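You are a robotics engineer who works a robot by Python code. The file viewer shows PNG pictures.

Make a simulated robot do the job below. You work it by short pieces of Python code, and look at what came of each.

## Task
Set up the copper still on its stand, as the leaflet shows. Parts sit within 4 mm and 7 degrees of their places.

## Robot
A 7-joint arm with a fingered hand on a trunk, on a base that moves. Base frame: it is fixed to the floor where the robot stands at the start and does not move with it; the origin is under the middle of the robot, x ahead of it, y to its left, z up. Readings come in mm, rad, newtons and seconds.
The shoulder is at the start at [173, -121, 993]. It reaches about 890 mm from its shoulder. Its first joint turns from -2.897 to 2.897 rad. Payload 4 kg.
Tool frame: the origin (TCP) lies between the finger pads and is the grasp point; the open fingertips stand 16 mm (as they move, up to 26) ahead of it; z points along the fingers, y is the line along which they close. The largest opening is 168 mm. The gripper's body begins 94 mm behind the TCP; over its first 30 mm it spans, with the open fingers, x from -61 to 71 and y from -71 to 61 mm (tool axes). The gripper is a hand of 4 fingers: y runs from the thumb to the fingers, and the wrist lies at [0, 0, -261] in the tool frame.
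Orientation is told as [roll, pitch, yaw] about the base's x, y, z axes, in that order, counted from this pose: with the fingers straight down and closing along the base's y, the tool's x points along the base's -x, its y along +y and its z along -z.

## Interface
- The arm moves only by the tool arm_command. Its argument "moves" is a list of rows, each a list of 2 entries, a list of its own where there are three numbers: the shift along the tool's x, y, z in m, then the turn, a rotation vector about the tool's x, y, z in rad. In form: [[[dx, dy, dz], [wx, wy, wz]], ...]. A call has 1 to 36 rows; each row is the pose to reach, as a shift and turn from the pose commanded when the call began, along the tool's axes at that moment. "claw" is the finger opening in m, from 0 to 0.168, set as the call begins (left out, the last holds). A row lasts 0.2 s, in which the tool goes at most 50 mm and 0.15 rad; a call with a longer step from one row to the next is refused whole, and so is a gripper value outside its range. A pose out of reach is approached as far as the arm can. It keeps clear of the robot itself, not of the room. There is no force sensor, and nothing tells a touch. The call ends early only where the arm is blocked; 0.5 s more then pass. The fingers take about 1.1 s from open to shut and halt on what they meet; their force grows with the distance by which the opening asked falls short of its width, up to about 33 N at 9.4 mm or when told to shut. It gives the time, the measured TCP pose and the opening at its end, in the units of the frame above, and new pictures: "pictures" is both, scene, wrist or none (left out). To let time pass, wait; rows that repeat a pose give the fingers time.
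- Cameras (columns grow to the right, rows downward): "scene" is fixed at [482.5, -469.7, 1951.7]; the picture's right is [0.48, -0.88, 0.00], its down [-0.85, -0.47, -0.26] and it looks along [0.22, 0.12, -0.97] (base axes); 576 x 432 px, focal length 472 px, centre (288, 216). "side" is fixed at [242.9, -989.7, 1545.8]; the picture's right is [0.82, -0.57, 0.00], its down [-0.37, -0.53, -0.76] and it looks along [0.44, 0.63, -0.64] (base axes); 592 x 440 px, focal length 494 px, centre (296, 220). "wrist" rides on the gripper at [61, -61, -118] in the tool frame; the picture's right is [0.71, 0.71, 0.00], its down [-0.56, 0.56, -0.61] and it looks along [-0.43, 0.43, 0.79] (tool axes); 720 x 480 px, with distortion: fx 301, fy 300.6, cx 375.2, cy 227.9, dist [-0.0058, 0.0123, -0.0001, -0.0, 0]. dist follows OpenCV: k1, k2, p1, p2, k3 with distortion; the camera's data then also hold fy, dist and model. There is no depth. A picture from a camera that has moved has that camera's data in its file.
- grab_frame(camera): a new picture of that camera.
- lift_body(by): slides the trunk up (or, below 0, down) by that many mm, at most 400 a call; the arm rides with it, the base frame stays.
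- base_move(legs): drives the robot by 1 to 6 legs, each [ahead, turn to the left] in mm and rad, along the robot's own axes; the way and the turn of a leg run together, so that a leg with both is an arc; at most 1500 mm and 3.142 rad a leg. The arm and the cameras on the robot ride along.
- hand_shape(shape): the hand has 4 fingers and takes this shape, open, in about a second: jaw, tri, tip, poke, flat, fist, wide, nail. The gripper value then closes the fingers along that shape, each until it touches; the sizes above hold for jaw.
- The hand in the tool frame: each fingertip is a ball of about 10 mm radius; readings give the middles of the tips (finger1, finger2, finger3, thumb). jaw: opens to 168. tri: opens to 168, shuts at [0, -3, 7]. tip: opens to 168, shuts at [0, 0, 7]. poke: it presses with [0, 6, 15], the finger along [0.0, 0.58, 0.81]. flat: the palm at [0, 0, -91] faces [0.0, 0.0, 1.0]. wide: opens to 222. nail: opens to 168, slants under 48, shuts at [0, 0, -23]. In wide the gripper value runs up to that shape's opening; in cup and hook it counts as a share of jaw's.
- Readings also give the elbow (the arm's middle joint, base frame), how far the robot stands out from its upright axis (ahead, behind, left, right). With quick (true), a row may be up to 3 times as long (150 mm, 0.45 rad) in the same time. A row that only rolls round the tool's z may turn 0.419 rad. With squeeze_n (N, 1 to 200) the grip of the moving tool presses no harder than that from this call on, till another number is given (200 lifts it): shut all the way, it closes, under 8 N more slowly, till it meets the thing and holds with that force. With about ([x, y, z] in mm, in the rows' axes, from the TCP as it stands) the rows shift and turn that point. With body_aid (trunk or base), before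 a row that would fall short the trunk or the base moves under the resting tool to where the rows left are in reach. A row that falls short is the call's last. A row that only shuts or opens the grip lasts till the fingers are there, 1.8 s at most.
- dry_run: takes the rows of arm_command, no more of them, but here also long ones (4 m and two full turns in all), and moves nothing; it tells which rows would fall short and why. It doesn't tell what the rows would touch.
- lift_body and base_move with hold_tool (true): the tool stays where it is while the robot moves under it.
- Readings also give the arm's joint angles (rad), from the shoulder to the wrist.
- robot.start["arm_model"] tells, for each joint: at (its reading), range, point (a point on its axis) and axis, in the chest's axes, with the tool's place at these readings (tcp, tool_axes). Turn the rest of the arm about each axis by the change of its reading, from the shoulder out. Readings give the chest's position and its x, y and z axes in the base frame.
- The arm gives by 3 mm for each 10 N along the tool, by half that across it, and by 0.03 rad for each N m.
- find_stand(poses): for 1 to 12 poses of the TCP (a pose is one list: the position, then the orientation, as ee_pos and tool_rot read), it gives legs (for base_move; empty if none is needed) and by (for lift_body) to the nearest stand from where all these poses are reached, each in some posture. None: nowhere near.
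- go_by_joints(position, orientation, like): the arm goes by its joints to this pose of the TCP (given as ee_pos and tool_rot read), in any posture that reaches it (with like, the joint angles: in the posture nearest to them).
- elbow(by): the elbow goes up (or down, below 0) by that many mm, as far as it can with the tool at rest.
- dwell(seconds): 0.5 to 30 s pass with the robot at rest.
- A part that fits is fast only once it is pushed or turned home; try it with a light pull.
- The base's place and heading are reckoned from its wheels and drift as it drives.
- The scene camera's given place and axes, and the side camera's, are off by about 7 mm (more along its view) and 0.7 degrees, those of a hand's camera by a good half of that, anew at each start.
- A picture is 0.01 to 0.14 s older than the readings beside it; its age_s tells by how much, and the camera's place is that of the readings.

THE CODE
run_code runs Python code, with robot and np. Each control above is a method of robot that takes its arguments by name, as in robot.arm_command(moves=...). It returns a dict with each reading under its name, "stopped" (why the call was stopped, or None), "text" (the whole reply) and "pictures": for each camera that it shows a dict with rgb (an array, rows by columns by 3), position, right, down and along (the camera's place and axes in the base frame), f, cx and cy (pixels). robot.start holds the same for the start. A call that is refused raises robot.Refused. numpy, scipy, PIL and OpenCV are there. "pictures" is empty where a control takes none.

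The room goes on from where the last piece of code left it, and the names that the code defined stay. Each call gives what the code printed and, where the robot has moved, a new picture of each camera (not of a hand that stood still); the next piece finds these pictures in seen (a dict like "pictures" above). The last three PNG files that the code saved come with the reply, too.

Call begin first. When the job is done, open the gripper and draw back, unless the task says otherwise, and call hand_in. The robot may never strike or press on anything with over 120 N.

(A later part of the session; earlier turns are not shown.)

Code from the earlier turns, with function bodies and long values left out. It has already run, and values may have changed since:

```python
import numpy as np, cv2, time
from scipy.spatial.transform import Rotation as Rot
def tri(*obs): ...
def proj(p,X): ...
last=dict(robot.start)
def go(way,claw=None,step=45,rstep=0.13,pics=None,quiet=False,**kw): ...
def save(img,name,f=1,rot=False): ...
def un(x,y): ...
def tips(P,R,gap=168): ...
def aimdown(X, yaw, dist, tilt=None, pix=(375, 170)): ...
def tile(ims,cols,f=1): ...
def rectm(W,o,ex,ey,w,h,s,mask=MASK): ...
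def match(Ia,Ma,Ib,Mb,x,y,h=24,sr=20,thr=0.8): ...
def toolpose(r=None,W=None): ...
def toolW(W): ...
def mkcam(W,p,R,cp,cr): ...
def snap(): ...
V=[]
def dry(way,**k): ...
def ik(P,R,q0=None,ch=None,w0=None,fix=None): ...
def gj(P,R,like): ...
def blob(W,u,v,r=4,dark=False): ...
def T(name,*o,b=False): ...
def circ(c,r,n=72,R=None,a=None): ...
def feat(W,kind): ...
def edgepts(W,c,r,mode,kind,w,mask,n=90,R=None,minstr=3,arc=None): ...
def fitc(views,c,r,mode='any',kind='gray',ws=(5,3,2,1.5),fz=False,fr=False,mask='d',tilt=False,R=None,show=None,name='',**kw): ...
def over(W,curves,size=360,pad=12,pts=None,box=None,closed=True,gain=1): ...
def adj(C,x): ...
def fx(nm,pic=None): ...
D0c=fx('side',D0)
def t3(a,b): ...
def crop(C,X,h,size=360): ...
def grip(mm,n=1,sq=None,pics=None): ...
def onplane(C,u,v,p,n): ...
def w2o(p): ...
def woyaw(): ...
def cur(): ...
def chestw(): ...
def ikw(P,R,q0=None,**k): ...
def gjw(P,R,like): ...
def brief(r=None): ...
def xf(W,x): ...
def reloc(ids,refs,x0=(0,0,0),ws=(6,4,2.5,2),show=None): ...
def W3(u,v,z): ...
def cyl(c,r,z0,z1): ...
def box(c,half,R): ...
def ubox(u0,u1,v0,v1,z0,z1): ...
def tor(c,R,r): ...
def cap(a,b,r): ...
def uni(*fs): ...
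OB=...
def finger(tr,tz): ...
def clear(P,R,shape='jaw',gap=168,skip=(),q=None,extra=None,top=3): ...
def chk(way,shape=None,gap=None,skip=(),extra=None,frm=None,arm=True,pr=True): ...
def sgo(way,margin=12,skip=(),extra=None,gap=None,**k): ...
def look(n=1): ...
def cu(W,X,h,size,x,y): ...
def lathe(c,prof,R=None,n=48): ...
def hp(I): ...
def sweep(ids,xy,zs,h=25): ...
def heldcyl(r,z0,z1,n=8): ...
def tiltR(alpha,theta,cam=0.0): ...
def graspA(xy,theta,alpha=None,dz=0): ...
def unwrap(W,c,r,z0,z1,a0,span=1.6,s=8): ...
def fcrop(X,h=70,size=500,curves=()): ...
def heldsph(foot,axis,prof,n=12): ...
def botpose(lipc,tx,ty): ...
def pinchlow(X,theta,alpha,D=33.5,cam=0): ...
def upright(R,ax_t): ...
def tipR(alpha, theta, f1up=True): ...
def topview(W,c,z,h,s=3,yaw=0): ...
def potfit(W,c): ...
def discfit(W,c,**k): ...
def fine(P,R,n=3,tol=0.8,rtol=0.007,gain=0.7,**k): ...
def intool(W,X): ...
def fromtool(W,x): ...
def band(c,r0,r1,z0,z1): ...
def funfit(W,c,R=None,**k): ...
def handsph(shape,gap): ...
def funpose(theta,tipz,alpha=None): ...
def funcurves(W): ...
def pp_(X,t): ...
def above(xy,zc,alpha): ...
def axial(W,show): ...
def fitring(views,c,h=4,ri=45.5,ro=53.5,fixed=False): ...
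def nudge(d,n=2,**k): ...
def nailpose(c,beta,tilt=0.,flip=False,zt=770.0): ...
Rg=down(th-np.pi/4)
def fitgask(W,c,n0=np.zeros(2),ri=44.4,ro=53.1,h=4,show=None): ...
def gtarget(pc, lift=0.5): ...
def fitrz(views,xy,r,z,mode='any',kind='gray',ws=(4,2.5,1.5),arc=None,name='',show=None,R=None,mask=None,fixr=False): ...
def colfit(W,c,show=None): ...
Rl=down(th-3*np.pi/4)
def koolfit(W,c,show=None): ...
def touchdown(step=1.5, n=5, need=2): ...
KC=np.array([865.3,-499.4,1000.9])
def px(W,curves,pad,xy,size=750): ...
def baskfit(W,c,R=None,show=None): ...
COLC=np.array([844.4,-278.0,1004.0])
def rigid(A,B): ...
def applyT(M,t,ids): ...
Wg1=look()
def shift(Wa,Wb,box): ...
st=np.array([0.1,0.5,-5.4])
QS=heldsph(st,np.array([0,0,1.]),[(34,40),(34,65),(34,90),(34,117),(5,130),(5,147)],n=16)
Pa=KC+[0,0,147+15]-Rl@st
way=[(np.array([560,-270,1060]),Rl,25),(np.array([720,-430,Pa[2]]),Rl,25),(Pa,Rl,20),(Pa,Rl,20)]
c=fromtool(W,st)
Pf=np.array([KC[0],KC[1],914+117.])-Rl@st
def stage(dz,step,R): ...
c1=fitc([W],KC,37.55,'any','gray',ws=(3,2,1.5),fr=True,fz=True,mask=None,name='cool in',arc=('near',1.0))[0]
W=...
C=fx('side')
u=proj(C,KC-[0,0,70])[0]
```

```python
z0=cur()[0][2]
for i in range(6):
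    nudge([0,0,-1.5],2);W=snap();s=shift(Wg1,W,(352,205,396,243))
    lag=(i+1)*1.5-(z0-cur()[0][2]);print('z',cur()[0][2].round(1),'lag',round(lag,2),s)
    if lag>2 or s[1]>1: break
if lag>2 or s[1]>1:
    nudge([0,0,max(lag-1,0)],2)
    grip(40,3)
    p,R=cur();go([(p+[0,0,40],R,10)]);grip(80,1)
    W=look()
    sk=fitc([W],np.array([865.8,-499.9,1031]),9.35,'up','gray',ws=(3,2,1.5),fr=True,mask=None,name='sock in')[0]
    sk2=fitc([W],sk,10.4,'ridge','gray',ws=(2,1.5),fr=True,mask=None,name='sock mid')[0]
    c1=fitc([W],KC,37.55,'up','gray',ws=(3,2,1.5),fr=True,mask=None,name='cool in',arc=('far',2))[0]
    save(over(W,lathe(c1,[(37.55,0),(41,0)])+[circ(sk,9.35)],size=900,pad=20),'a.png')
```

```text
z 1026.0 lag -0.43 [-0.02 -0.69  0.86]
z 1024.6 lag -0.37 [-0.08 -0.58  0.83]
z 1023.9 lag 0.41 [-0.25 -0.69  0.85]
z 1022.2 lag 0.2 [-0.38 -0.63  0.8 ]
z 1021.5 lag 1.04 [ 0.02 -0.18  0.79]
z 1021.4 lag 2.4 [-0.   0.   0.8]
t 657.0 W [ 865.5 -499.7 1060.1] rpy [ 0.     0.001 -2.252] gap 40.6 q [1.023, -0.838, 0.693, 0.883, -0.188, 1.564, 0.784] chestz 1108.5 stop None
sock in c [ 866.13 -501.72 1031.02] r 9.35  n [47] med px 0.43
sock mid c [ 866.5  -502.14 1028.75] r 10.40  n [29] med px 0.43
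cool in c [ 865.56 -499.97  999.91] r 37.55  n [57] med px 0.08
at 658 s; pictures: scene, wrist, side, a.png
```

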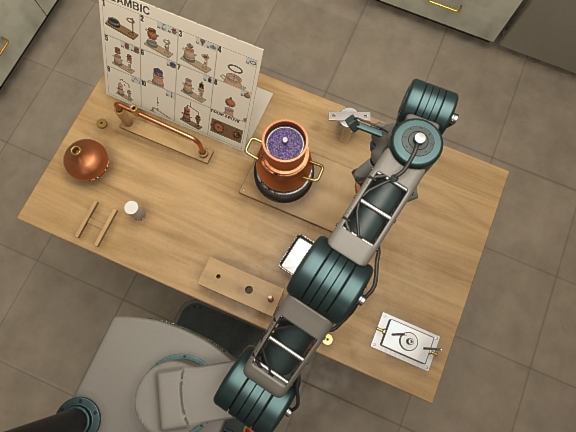

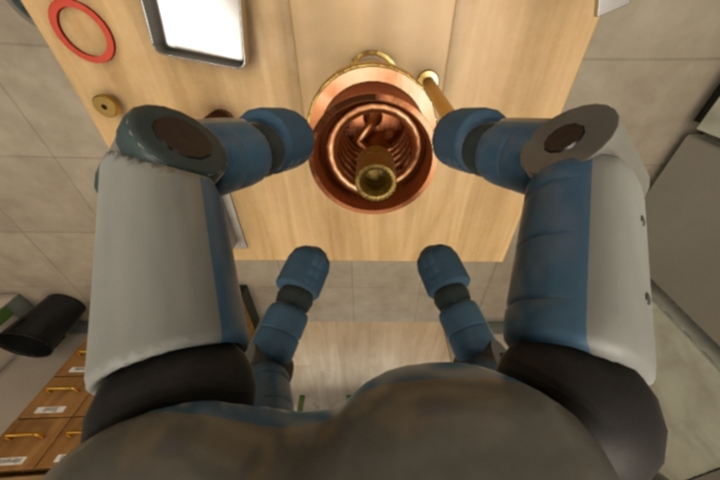

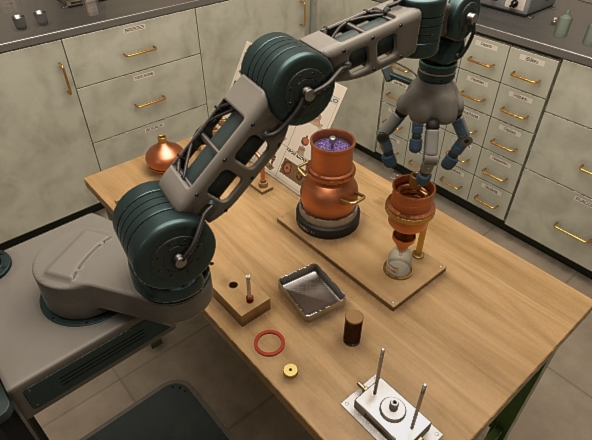

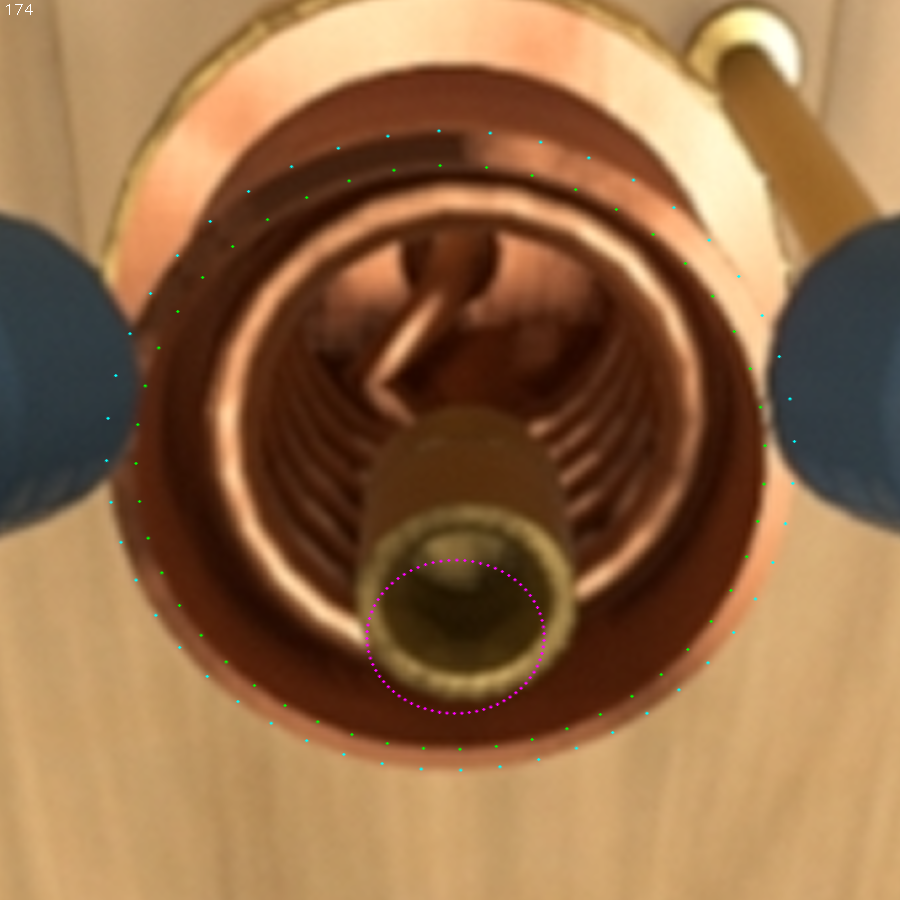

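```python
Ws1=W
OB['coil']=cyl(KC,12,1000,1028)
p,R=cur()
sgo([(p+[0,0,8],Rg)])
Ws2=look()
def sockfit(views,c,ri=9.35,rm=10.4,show=None,**k):
    a,r=fitc(views,c,ri,'up','gray',ws=(3,2,1.5),mask=None,name='sock in',show=show,**k)
    b,r=fitc(views,a,rm,'ridge','gray',ws=(2,1.5),mask=None,name='sock mid',**k)
    return (a+b)/2
sh=[]
k0=np.array([866.8,-499.7,1027.])
for w in (Ws1,Ws2): sockfit([w],k0,fr=True,fz=True)
SK=sockfit([Ws1,Ws2],k0,show=sh)
c1=fitc([Ws1,Ws2],KC,37.55,'up','gray',ws=(3,2,1.5),mask=None,name='cool in',arc=('far',2))[0]
save(np.hstack(sh),'a.png')
```

```text
clear [(34.9, 'coil', 'tip4'), (43.2, 'cooler', 'tip1'), (85.2, 'ring', 'tip2'), (122.2, 'column', 'tip1')] ikerr 0.0
t 661.1 W [ 865.1 -499.8 1068.7] rpy [ 0.003  0.004 -0.679] gap 79.9 q [0.785, -0.445, 0.653, 0.925, -0.787, 1.564, -0.344] chestz 1108.5 stop None
sock in c [ 867.09 -499.3  1027.  ] r 9.35  n [90] med px 0.12
sock mid c [ 867.13 -499.19 1027.  ] r 10.40  n [90] med px 0.15
sock in c [ 866.03 -500.2  1027.  ] r 9.35  n [90] med px 0.05
sock mid c [ 866.07 -500.21 1027.  ] r 10.52  n [90] med px 0.08
sock in c [ 867.08 -500.16 1025.31] r 9.43  n [90, 90] med px 0.14
sock mid c [ 867.17 -500.14 1025.1 ] r 10.59  n [90, 90] med px 0.14
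cool in c [ 865.36 -499.67  999.82] r 37.76  n [57, 57] med px 0.14
at 661 s; pictures: scene, wrist, side, a.png
```

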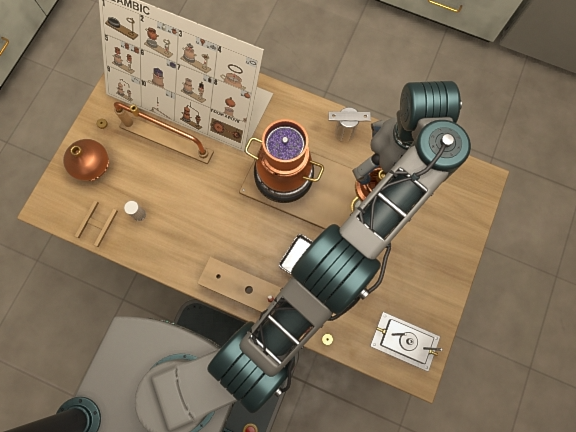

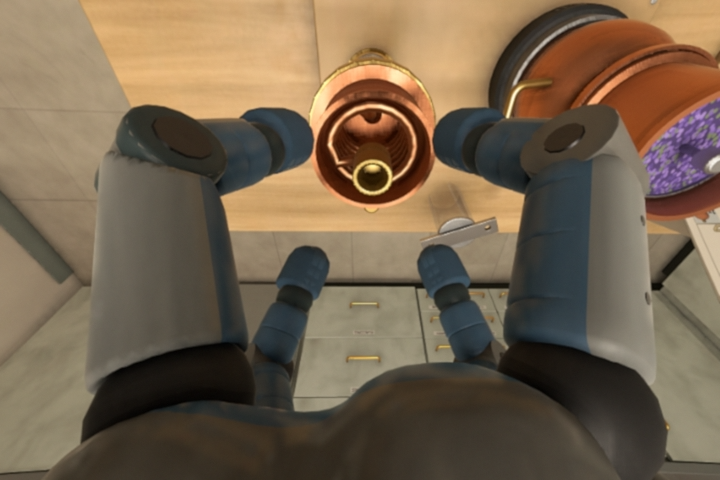

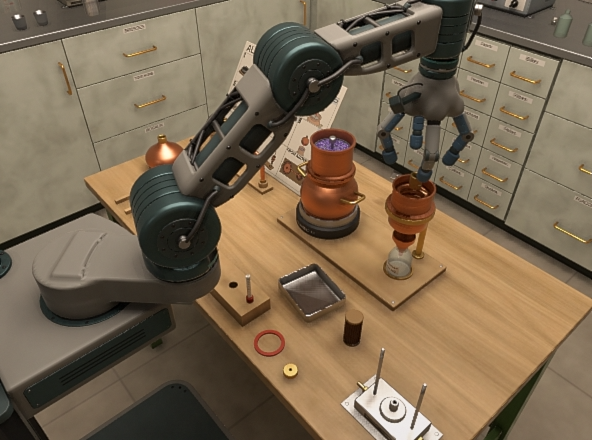

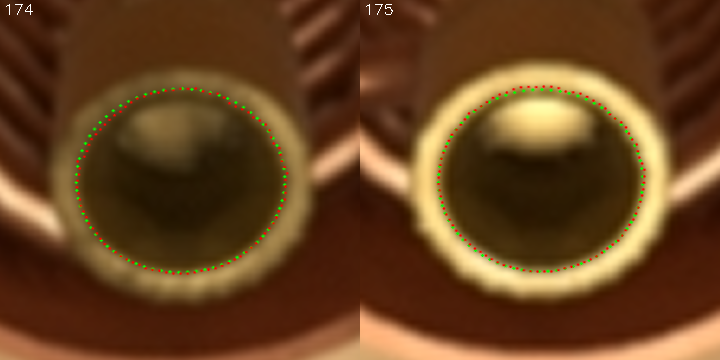

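```python
dm=np.array([623,192,856.])
grip(110,1)
way=[(np.array([800,-450,1085]),Rg),(np.array([690,-200,1075]),Rg),(np.array([630,120,1000]),Rg),(dm+[0,0,55],Rg,30)]
sgo(way)
Wd1=look()
sgo([(dm+[0,0,55],Rl)])
Wd2=look()
save(np.hstack([over(w,[circ(dm,10.5),circ(dm-[0,0,70],56)],size=750,pad=15) for w in (Wd1,Wd2)]),'a.png')
C=D0c;u=proj(C,dm-[0,0,50])[0]
save(over(C,[],size=700,box=(*u,32)),'b.png')
```

```text
clear [(33.8, 'coil', 'tip3'), (54.6, 'cooler', 'tip3'), (59.8, 'column', 'tip2'), (59.8, 'dome', 'tip1')] ikerr 0.0
t 666.8 W [625.3 192.5 909.5] rpy [-0.    -0.004 -0.682] gap 109.1 q [-0.01, -1.079, 1.339, 0.225, -0.412, 1.58, 0.714] chestz 1107.8 stop None
clear [(57.3, 'dome', 'tip4'), (67.2, 'pipe', 'tip2'), (127.1, 'jar2', 'tip3'), (132.1, 'table', 'tip1')] ikerr 0.0
t 670.2 W [621.4 192.4 910.3] rpy [ 0.    -0.002 -2.262] gap 109.1 q [0.01, -1.157, 1.206, 0.478, -0.01, 1.459, 1.95] chestz 1108.0 stop None
at 671 s; pictures: scene, wrist, side, a.png, b.png
```

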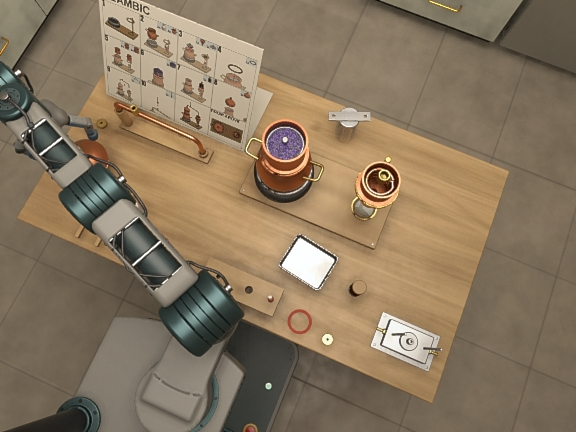

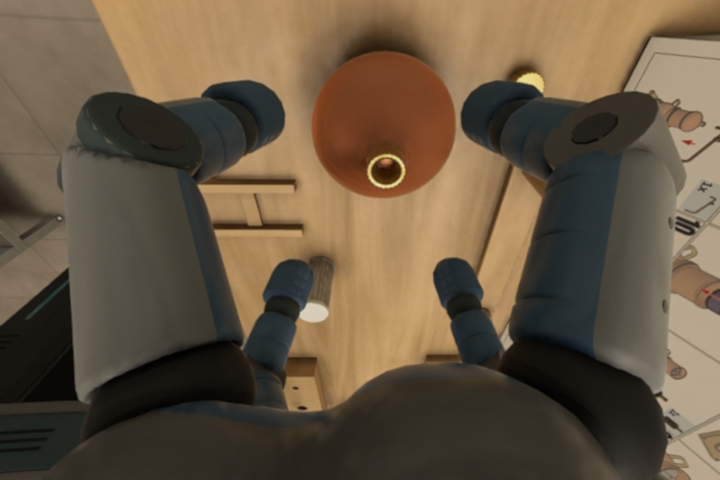

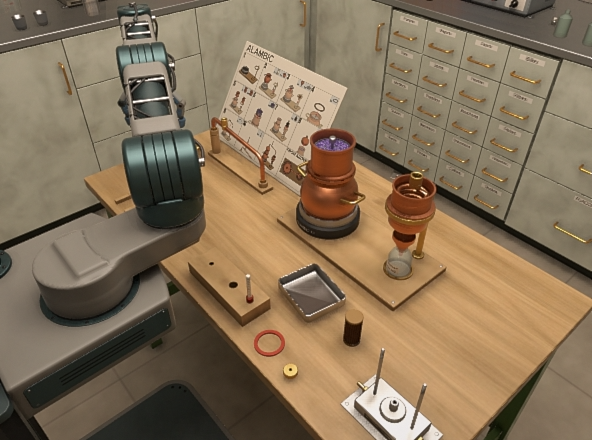

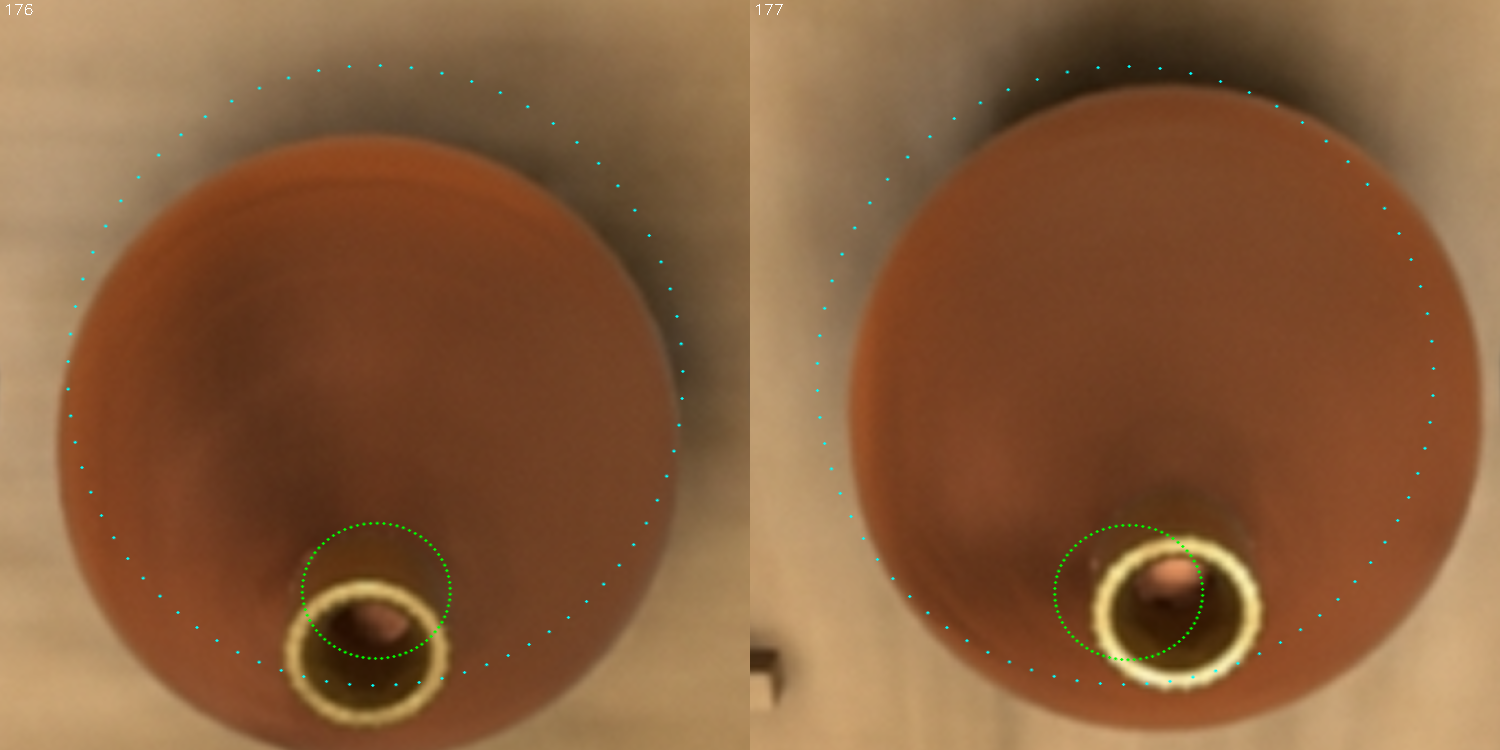

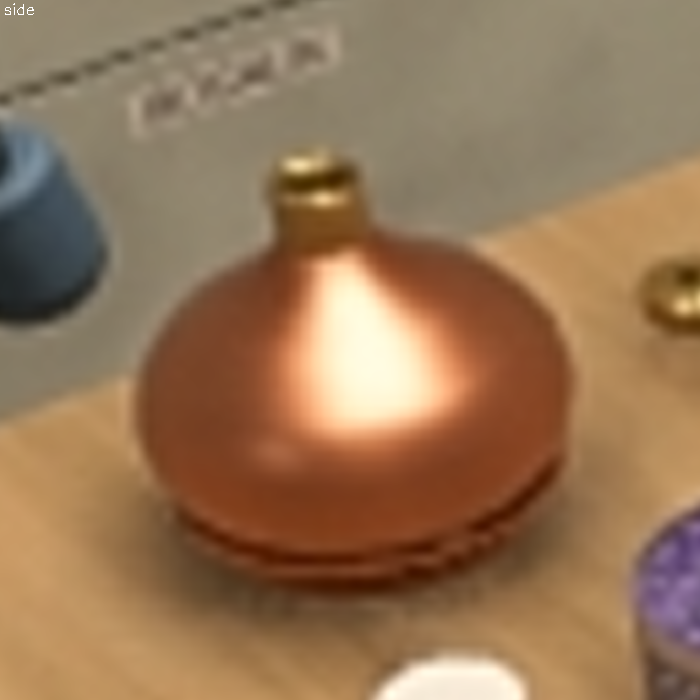

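```python
uu1=px(Wd1,[circ(dm,10.5),circ(dm-[0,0,70],56)],15,(367,653));uu2=px(Wd2,[circ(dm,10.5),circ(dm-[0,0,70],56)],15,(1177-750,612))
d0,e=tri((Wd1,*uu1),(Wd2,*uu2));print(d0,e)
DS=sockfit([Wd1,Wd2],d0)
prof=[(11.8,0),(11.8,-16),(20,-25),(35,-36),(50,-50),(57,-66),(53,-80),(52,-86)]
ims=[over(V[i],lathe(DS,prof,n=72),size=600,pad=10) for i in (145,142,176)]
save(np.hstack(ims),'a.png')
C=D0c;u=proj(C,DS-[0,0,50])[0]
save(over(C,lathe(DS,prof,n=72),size=800,box=(*u,32)),'b.png')
```

```text
[630.123 191.696 860.123] [0.4, 0.4]
sock in c [629.82 191.88 860.69] r 9.36  n [84, 90] med px 0.19
sock mid c [629.89 191.76 860.71] r 10.50  n [90, 90] med px 0.22
at 671 s; pictures: a.png, b.png
```

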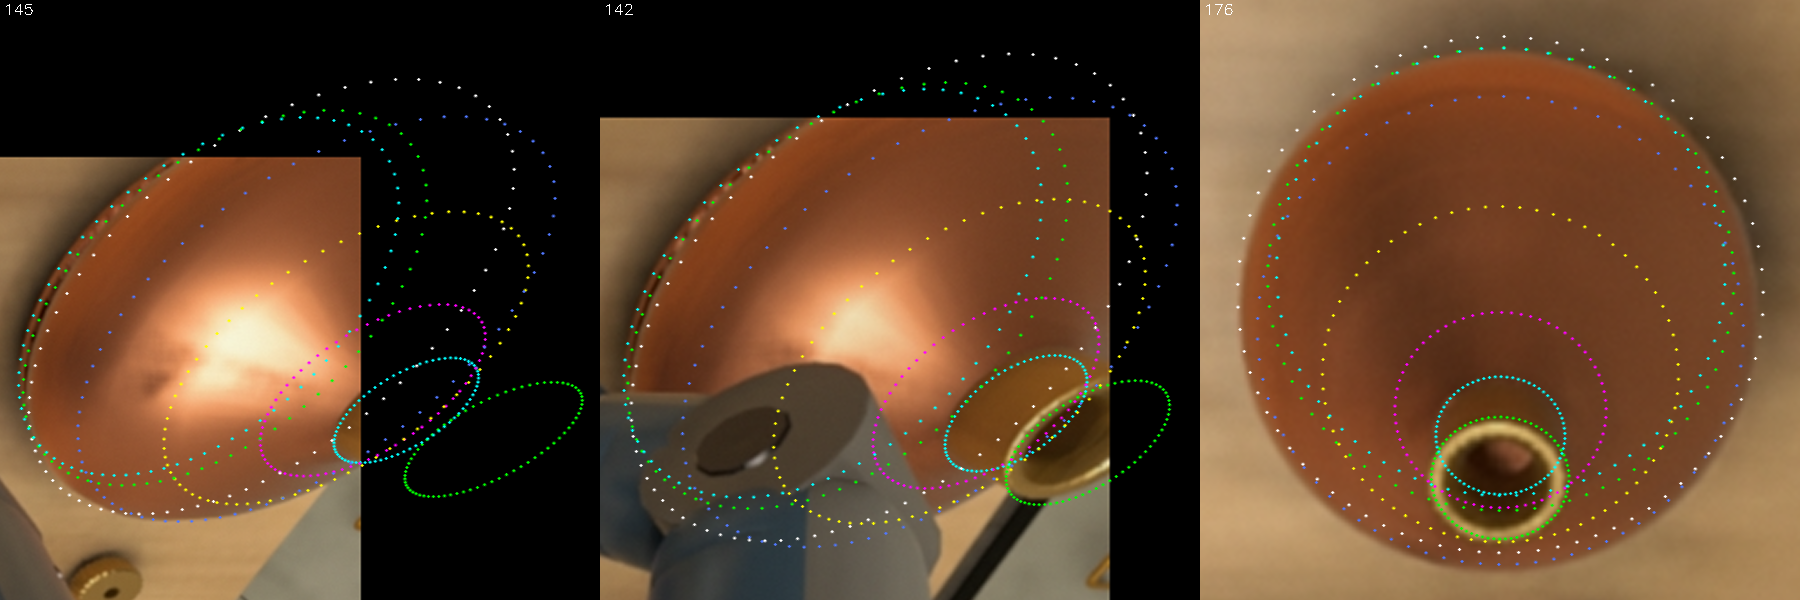

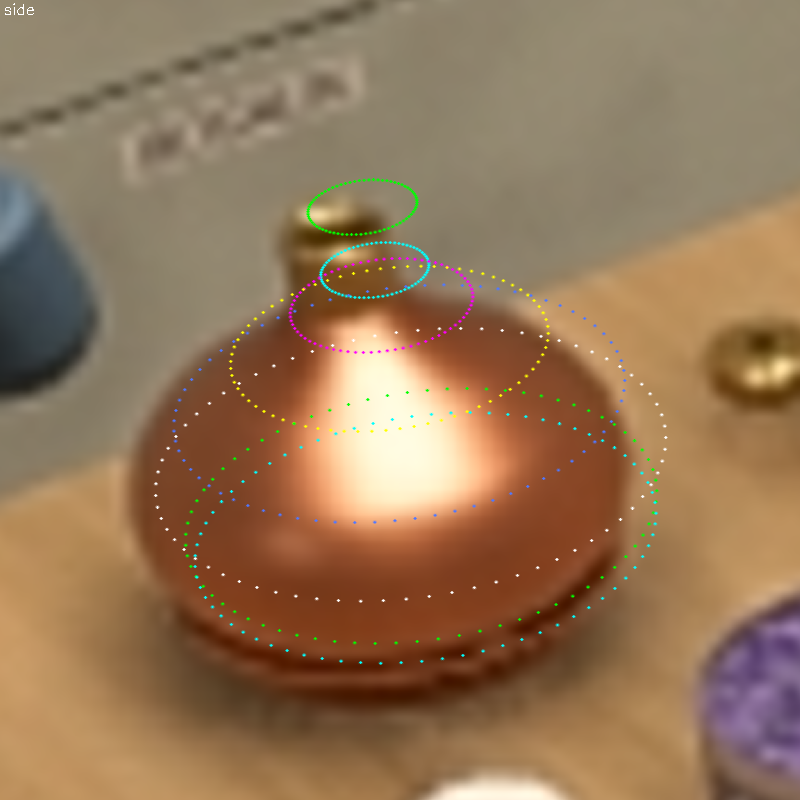

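```python
OB['dome']=uni(cyl(DS,56,760,812),cyl(DS,38,812,826),cyl(DS,20,826,837),cyl(DS,12,837,860.7))
grip(44,1,sq=18)
Pg=DS-[0,0,1.0]
go([(Pg+[0,0,25],Rl,10),(Pg+[0,0,25],Rl,10)])
fine(Pg+[0,0,25],Rl,n=2)
sgo([(Pg,Rl,6),(Pg,Rl,6)],margin=3)
fine(Pg,Rl,n=2)
Wg0=look()
s=sockfit([Wg0],DS,fz=True);print(intool(Wg0,s))
save(over(Wg0,lathe(DS,[(9.35,0),(11.8,-16),(55.5,-63)]),size=750,box=(372,165,115)),'a.png')
```

```text
t 673.5 W [631.4 192.  885.5] rpy [ 0.004  0.002 -2.251] gap 43.6 q [0.014, -1.152, 1.248, 0.487, 0.021, 1.405, 1.899] chestz 1108.0 stop None
fine err [-0.5 -0.4 -0.2] [ 2.  1. -1.] gap 43.6 n 1
clear [(9.5, 'dome', 'tip1'), (71.4, 'pipe', 'prox2'), (82.7, 'table', 'tip1'), (133.5, 'jar2', 'prox3')] ikerr 0.0
t 676.0 W [629.4 192.2 859.9] rpy [-0.002 -0.001 -2.256] gap 43.6 q [0.026, -1.161, 1.292, 0.494, -0.01, 1.356, 1.93] chestz 1108.0 stop None
fine err [-0.5  0.4  0.2] [ 1.  2. -1.] gap 43.6 n 0
sock in c [630.52 192.29 860.7 ] r 9.45  n [89] med px 0.08
sock mid c [630.61 192.24 860.7 ] r 10.47  n [90] med px 0.11
[ 0.771  0.61  -0.515]
at 676 s; pictures: scene, wrist, side, a.png
```

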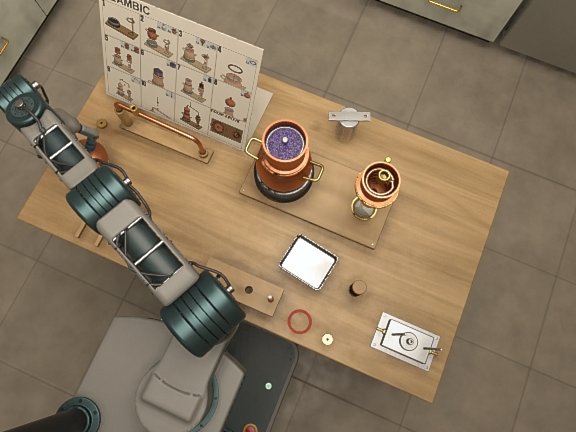

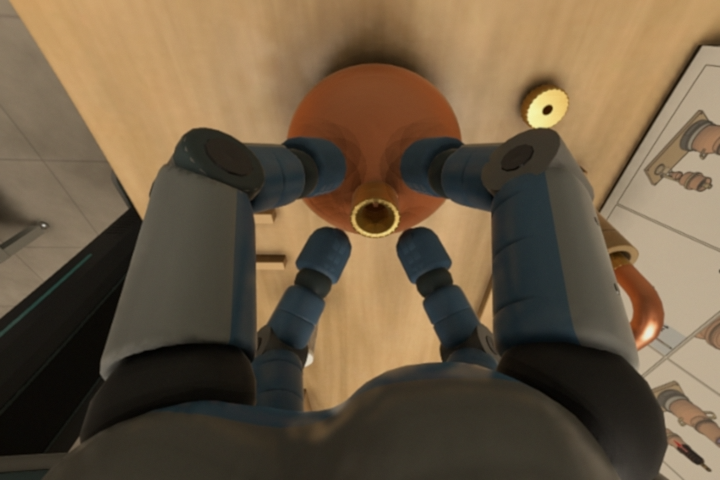

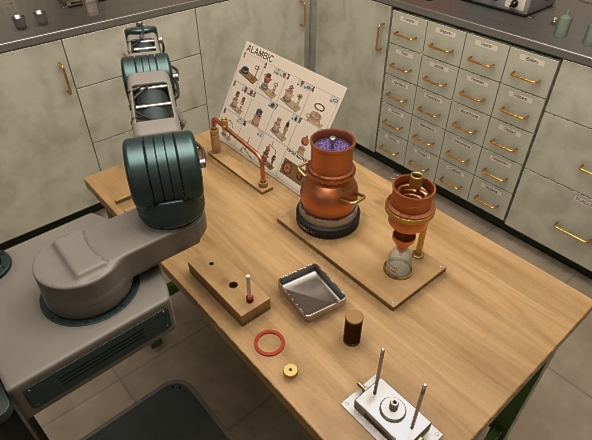

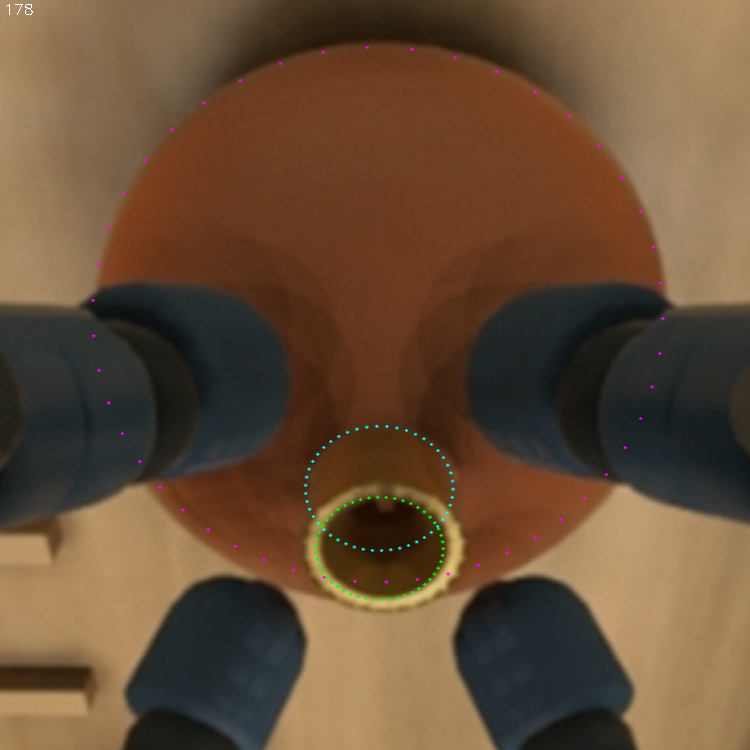

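```python
nudge([0.6,0,-0.8],2)
grip(0,3,sq=18)
print(last['fingertips'],last['finger_gap'])
Wg1=look()
def domefit(W,c=None):
    s=fitc([W],fromtool(W,[0.3,0.3,-1.3]),9.35,'up','gray',ws=(3,2,1.5),fz=True,mask=None,name='sock')[0]
    e=fitc([W],fromtool(W,[0.3,0.3,62]),56,'any','gray',ws=(4,2,1.5),fr=True,fz=True,mask=None,name='equ',arc=('near',1.0))[0]
    print(' tool',intool(W,s).round(2),intool(W,e).round(2))
    return s,e
domefit(Wg0);domefit(Wg1)
p,R=cur()
go([(p+[0,0,25],R,5),(p+[0,0,25],R,5)])
W=look();s,e=domefit(W)
print(last['fingertips'],last['finger_gap'])
save(np.hstack([over(w,[circ(fromtool(w,intool(W,s)),9.35),circ(fromtool(w,intool(W,e)),56)],size=750,box=(372,165,115)) for w in (Wg1,W)]),'a.png')
```

```text
[[18.2, 0.2, 6.1], [0.6, 17.9, 5.9], [-17.9, 0.0, 5.9], [-0.1, -18.0, 6.0]] 19.6
sock c [630.46 192.86 861.49] r 9.39  n [89] med px 0.08
equ c [630.42 192.09 798.19] r 56.00  n [27] med px 0.09
 tool [ 1.17  0.15 -1.3 ] [ 0.49  0.77 62.  ]
sock c [631.32 190.67 859.62] r 9.56  n [90] med px 0.11
equ c [631.21 190.91 796.32] r 56.00  n [29] med px 0.13
 tool [-0.48  0.41 -1.3 ] [-0.4   0.33 62.  ]
t 680.3 W [631.1 192.1 884.1] rpy [-0.002 -0.    -2.256] gap 19.6 q [0.017, -1.148, 1.244, 0.501, -0.012, 1.396, 1.929] chestz 1108.0 stop None
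sock c [631.12 191.66 885.59] r 9.53  n [90] med px 0.07
equ c [630.94 191.68 822.29] r 56.00  n [29] med px 0.19
 tool [-0.44  0.41 -1.3 ] [-0.61  0.42 62.  ]
[[18.2, 0.2, 6.1], [0.6, 17.9, 5.9], [-17.9, 0.0, 5.9], [-0.1, -18.0, 6.0]] 19.6
at 681 s; pictures: scene, wrist, side, a.png
```

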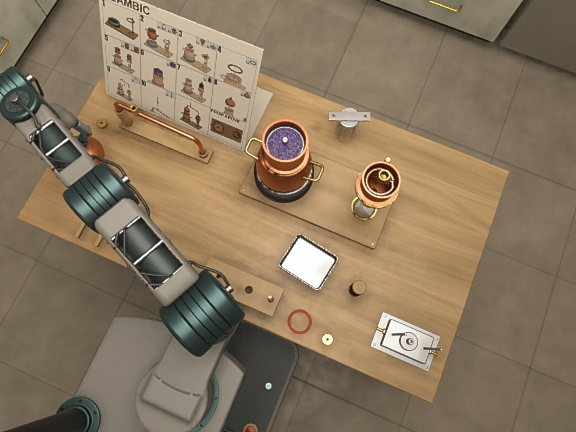

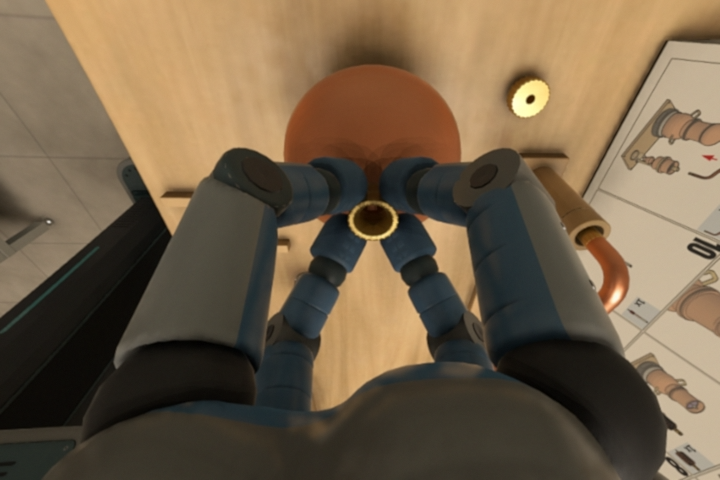

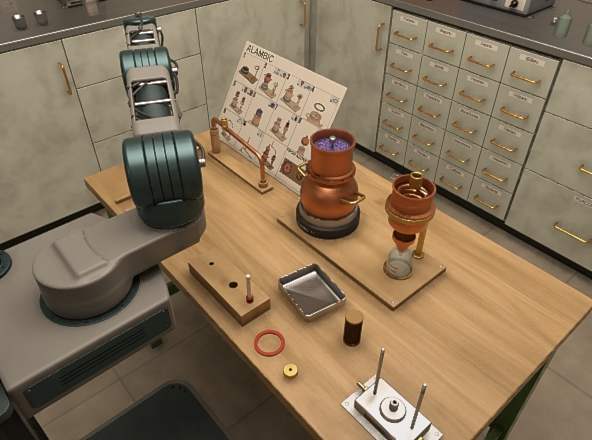

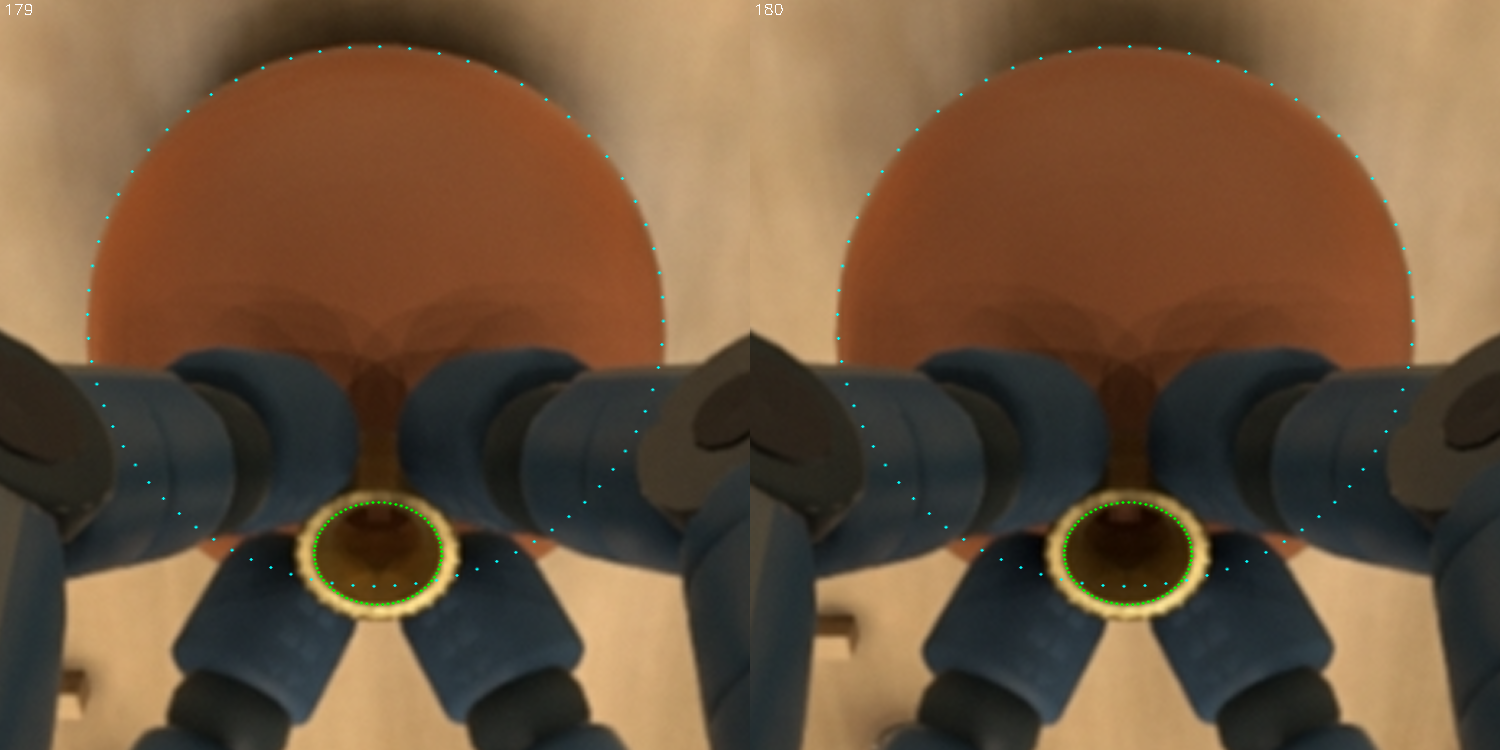

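```python
OB.pop('dome',None)
dt=np.array([-0.1,0.1,-2.0])
DSs=heldsph(dt,np.array([0,0,1.]),[(38,38),(52,52),(56,64),(52,86),(44,100)],n=20)
Pa=COLC+[0,0,100+35]-Rl@dt
way=[(np.array([630,170,960]),Rl,20),(np.array([660,0,1080]),Rl,25),(np.array([760,-190,Pa[2]]),Rl,25),(Pa,Rl,20),(Pa,Rl,20)]
sgo(way,extra=DSs,skip=('table',))
W=look();s,e=domefit(W)
C=fx('side');c=fromtool(W,dt);u=proj(C,c-[0,0,90])[0]
save(np.hstack([over(W,lathe(COLC,[(44.8,0),(49.8,0),(53,-67)]),size=750,box=(372,110,100)),over(C,lathe(c,[(12,0),(51,-86),(42,-100)])+lathe(COLC,[(49.8,0)]),size=750,box=(*u,50))]),'a.png')
```

```text
clear [(28.0, 'column', 'held'), (72.7, 'pipe', 'held'), (98.9, 'jar2', 'held'), (100.0, 'pot', 'held')] ikerr 0.0
t 687.1 W [ 844.2 -277.8 1136.9] rpy [ 0.003 -0.007 -2.254] gap 19.8 q [0.593, -0.822, 0.52, 0.887, -0.03, 1.74, 1.042] chestz 1106.0 stop None
sock c [ 844.01 -278.48 1138.61] r 9.55  n [89] med px 0.09
equ c [ 844.21 -278.91 1075.31] r 56.00  n [25] med px 0.14
 tool [-0.57  0.38 -1.29] [-0.36  0.64 62.01]
at 688 s; pictures: scene, wrist, side, a.png
```

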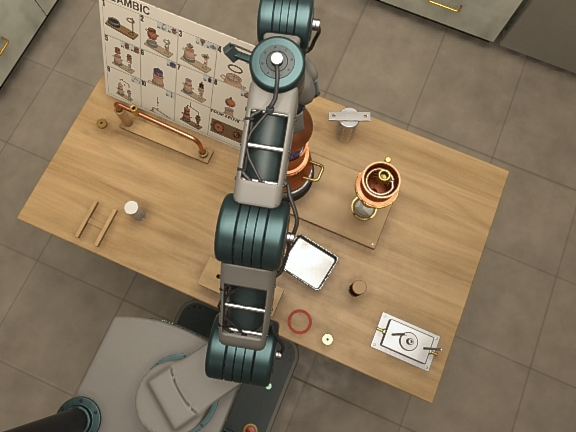

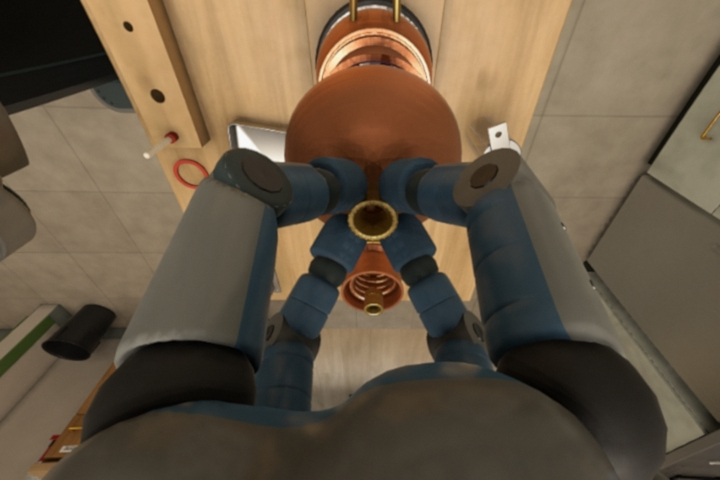

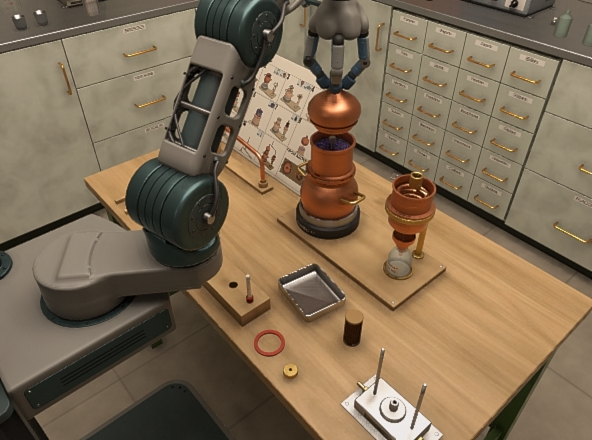

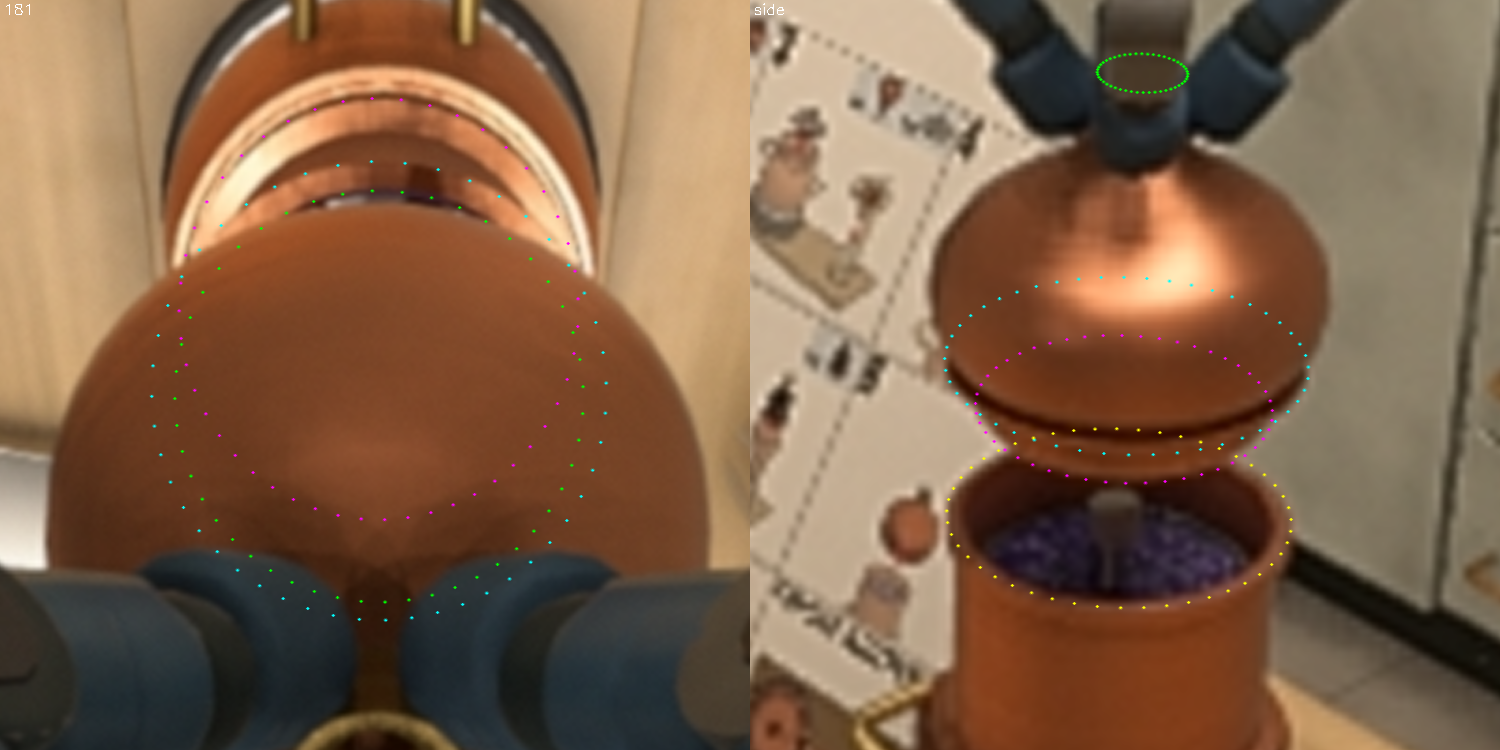

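```python
f1=fitc([W],COLC-[0,0,66],46.7,'up','gray',ws=(3,2,1.5),fr=True,fz=True,mask=None,name='fl in',arc=('near',.85))[0]
f2=fitc([W],COLC-[0,0,67],53,'dn','gray',ws=(3,2,1.5),fr=True,fz=True,mask=None,name='fl out',arc=('near',1.0))[0]
f3=fitc([W],COLC,49.8,'any','gray',ws=(2,1.5),fr=True,fz=True,mask=None,name='rim out',arc=('near',.6))[0]
cxy2=(f1[:2]+f2[:2]+COLC[:2])/3;print(cxy2)
Pf=np.array([*cxy2,1004+88.])-Rl@dt
W,e=stage(16,8,Rl)
fine(Pf+[0,0,16],Rl,n=2)
W,e=stage(4,3,Rl);domefit(W)
C=fx('side');c=fromtool(W,dt);u=proj(C,c-[0,0,90])[0]
save(over(C,[],size=750,box=(*u,45)),'a.png')
```

```text
fl in c [ 845.48 -278.06  938.  ] r 46.70  n [25] med px 0.05
fl out c [ 845.07 -278.38  937.  ] r 53.00  n [28] med px 0.16
rim out c [ 845.25 -277.82 1004.  ] r 49.80  n [14] med px 0.09
[ 844.984 -278.146]
16 err [ 2.1 -0.2 -0.3] rot [ 4.  0. -2.] None
fine err [-0.2 -0.2 -0. ] [ 5. -0. -0.] gap 19.8 n 1
4 err [-0.4 -0.6  0.8] rot [ 4. -1. -1.] None
sock c [ 844.65 -279.19 1095.77] r 9.59  n [85] med px 0.10
equ c [ 845.06 -279.17 1032.47] r 56.00  n [27] med px 0.12
 tool [-0.45  0.3  -1.3 ] [-0.42  0.73 62.  ]
at 692 s; pictures: scene, wrist, side, a.png
```

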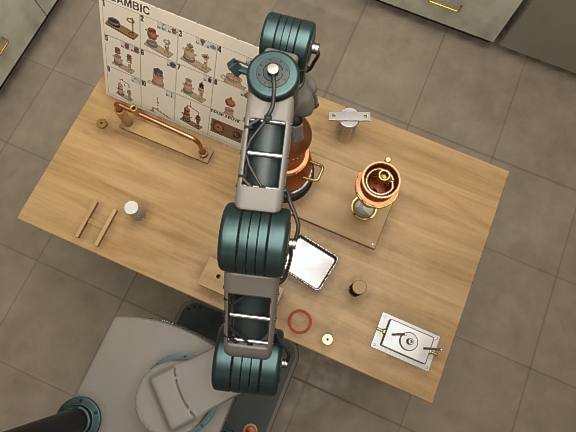

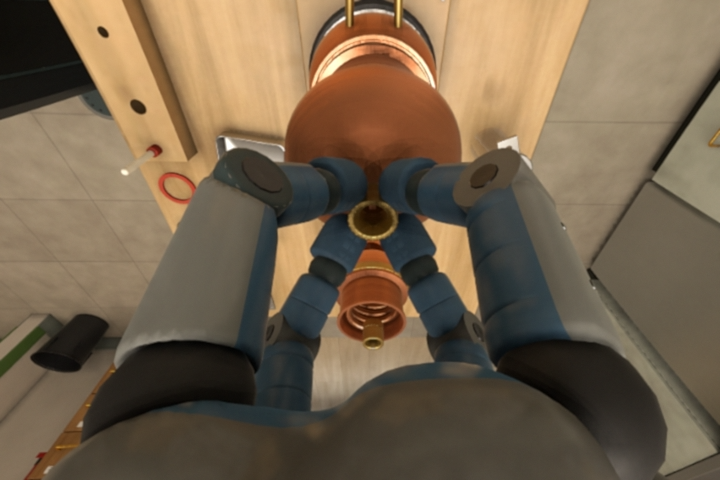

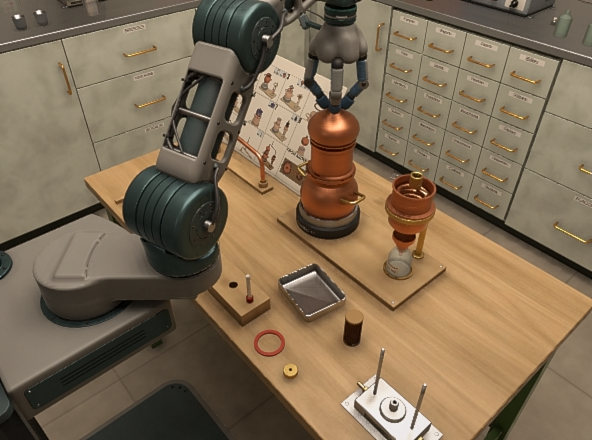

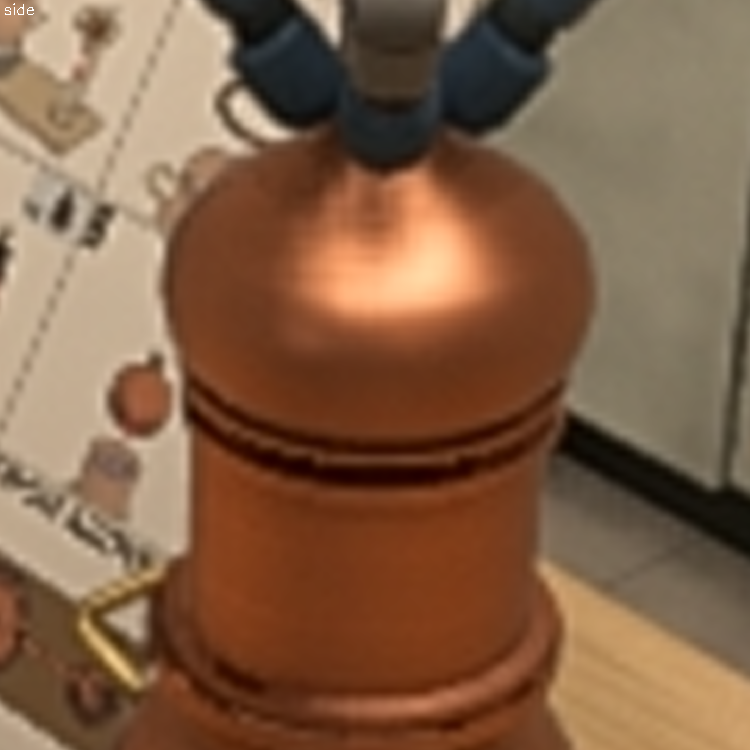

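```python
Wr0=W
z0=cur()[0][2]
for i in range(7):
    nudge([0,0,-1.5],2);W=snap();s=shift(Wr0,W,(352,203,396,241))
    lag=(i+1)*1.5-(z0-cur()[0][2]);print('z',cur()[0].round(1),'lag',round(lag,2),s)
    if lag>2.2 or s[1]>1.3: break
if lag>2.2 or s[1]>1.3:
    nudge([0,0,max(lag-1,0)],2)
    grip(42,3)
    p,R=cur();go([(p+[0,0,35],R,10)]);grip(100,1)
    Wd1=look()
C=fx('side');u=proj(C,COLC+[0,0,10])[0]
save(over(C,[],size=750,box=(*u,45)),'a.png')
```

```text
z [ 845.  -278.3 1094.7] lag 1.35 [0.01 0.03 1.  ]
z [ 844.2 -278.5 1093.5] lag 1.64 [-0.    0.03  1.  ]
z [ 843.9 -278.9 1090.4] lag 0.03 [-0.04  0.02  0.99]
z [ 843.7 -278.6 1088.5] lag -0.36 [0.02 0.01 0.99]
z [ 844.9 -278.5 1087.4] lag 0.03 [ 0.02 -0.    0.99]
z [ 844.8 -277.6 1086.1] lag 0.27 [0.08 0.12 0.98]
z [ 844.5 -278.3 1085.6] lag 1.25 [0.15 0.31 0.96]
at 700 s; pictures: scene, wrist, side, a.png
```

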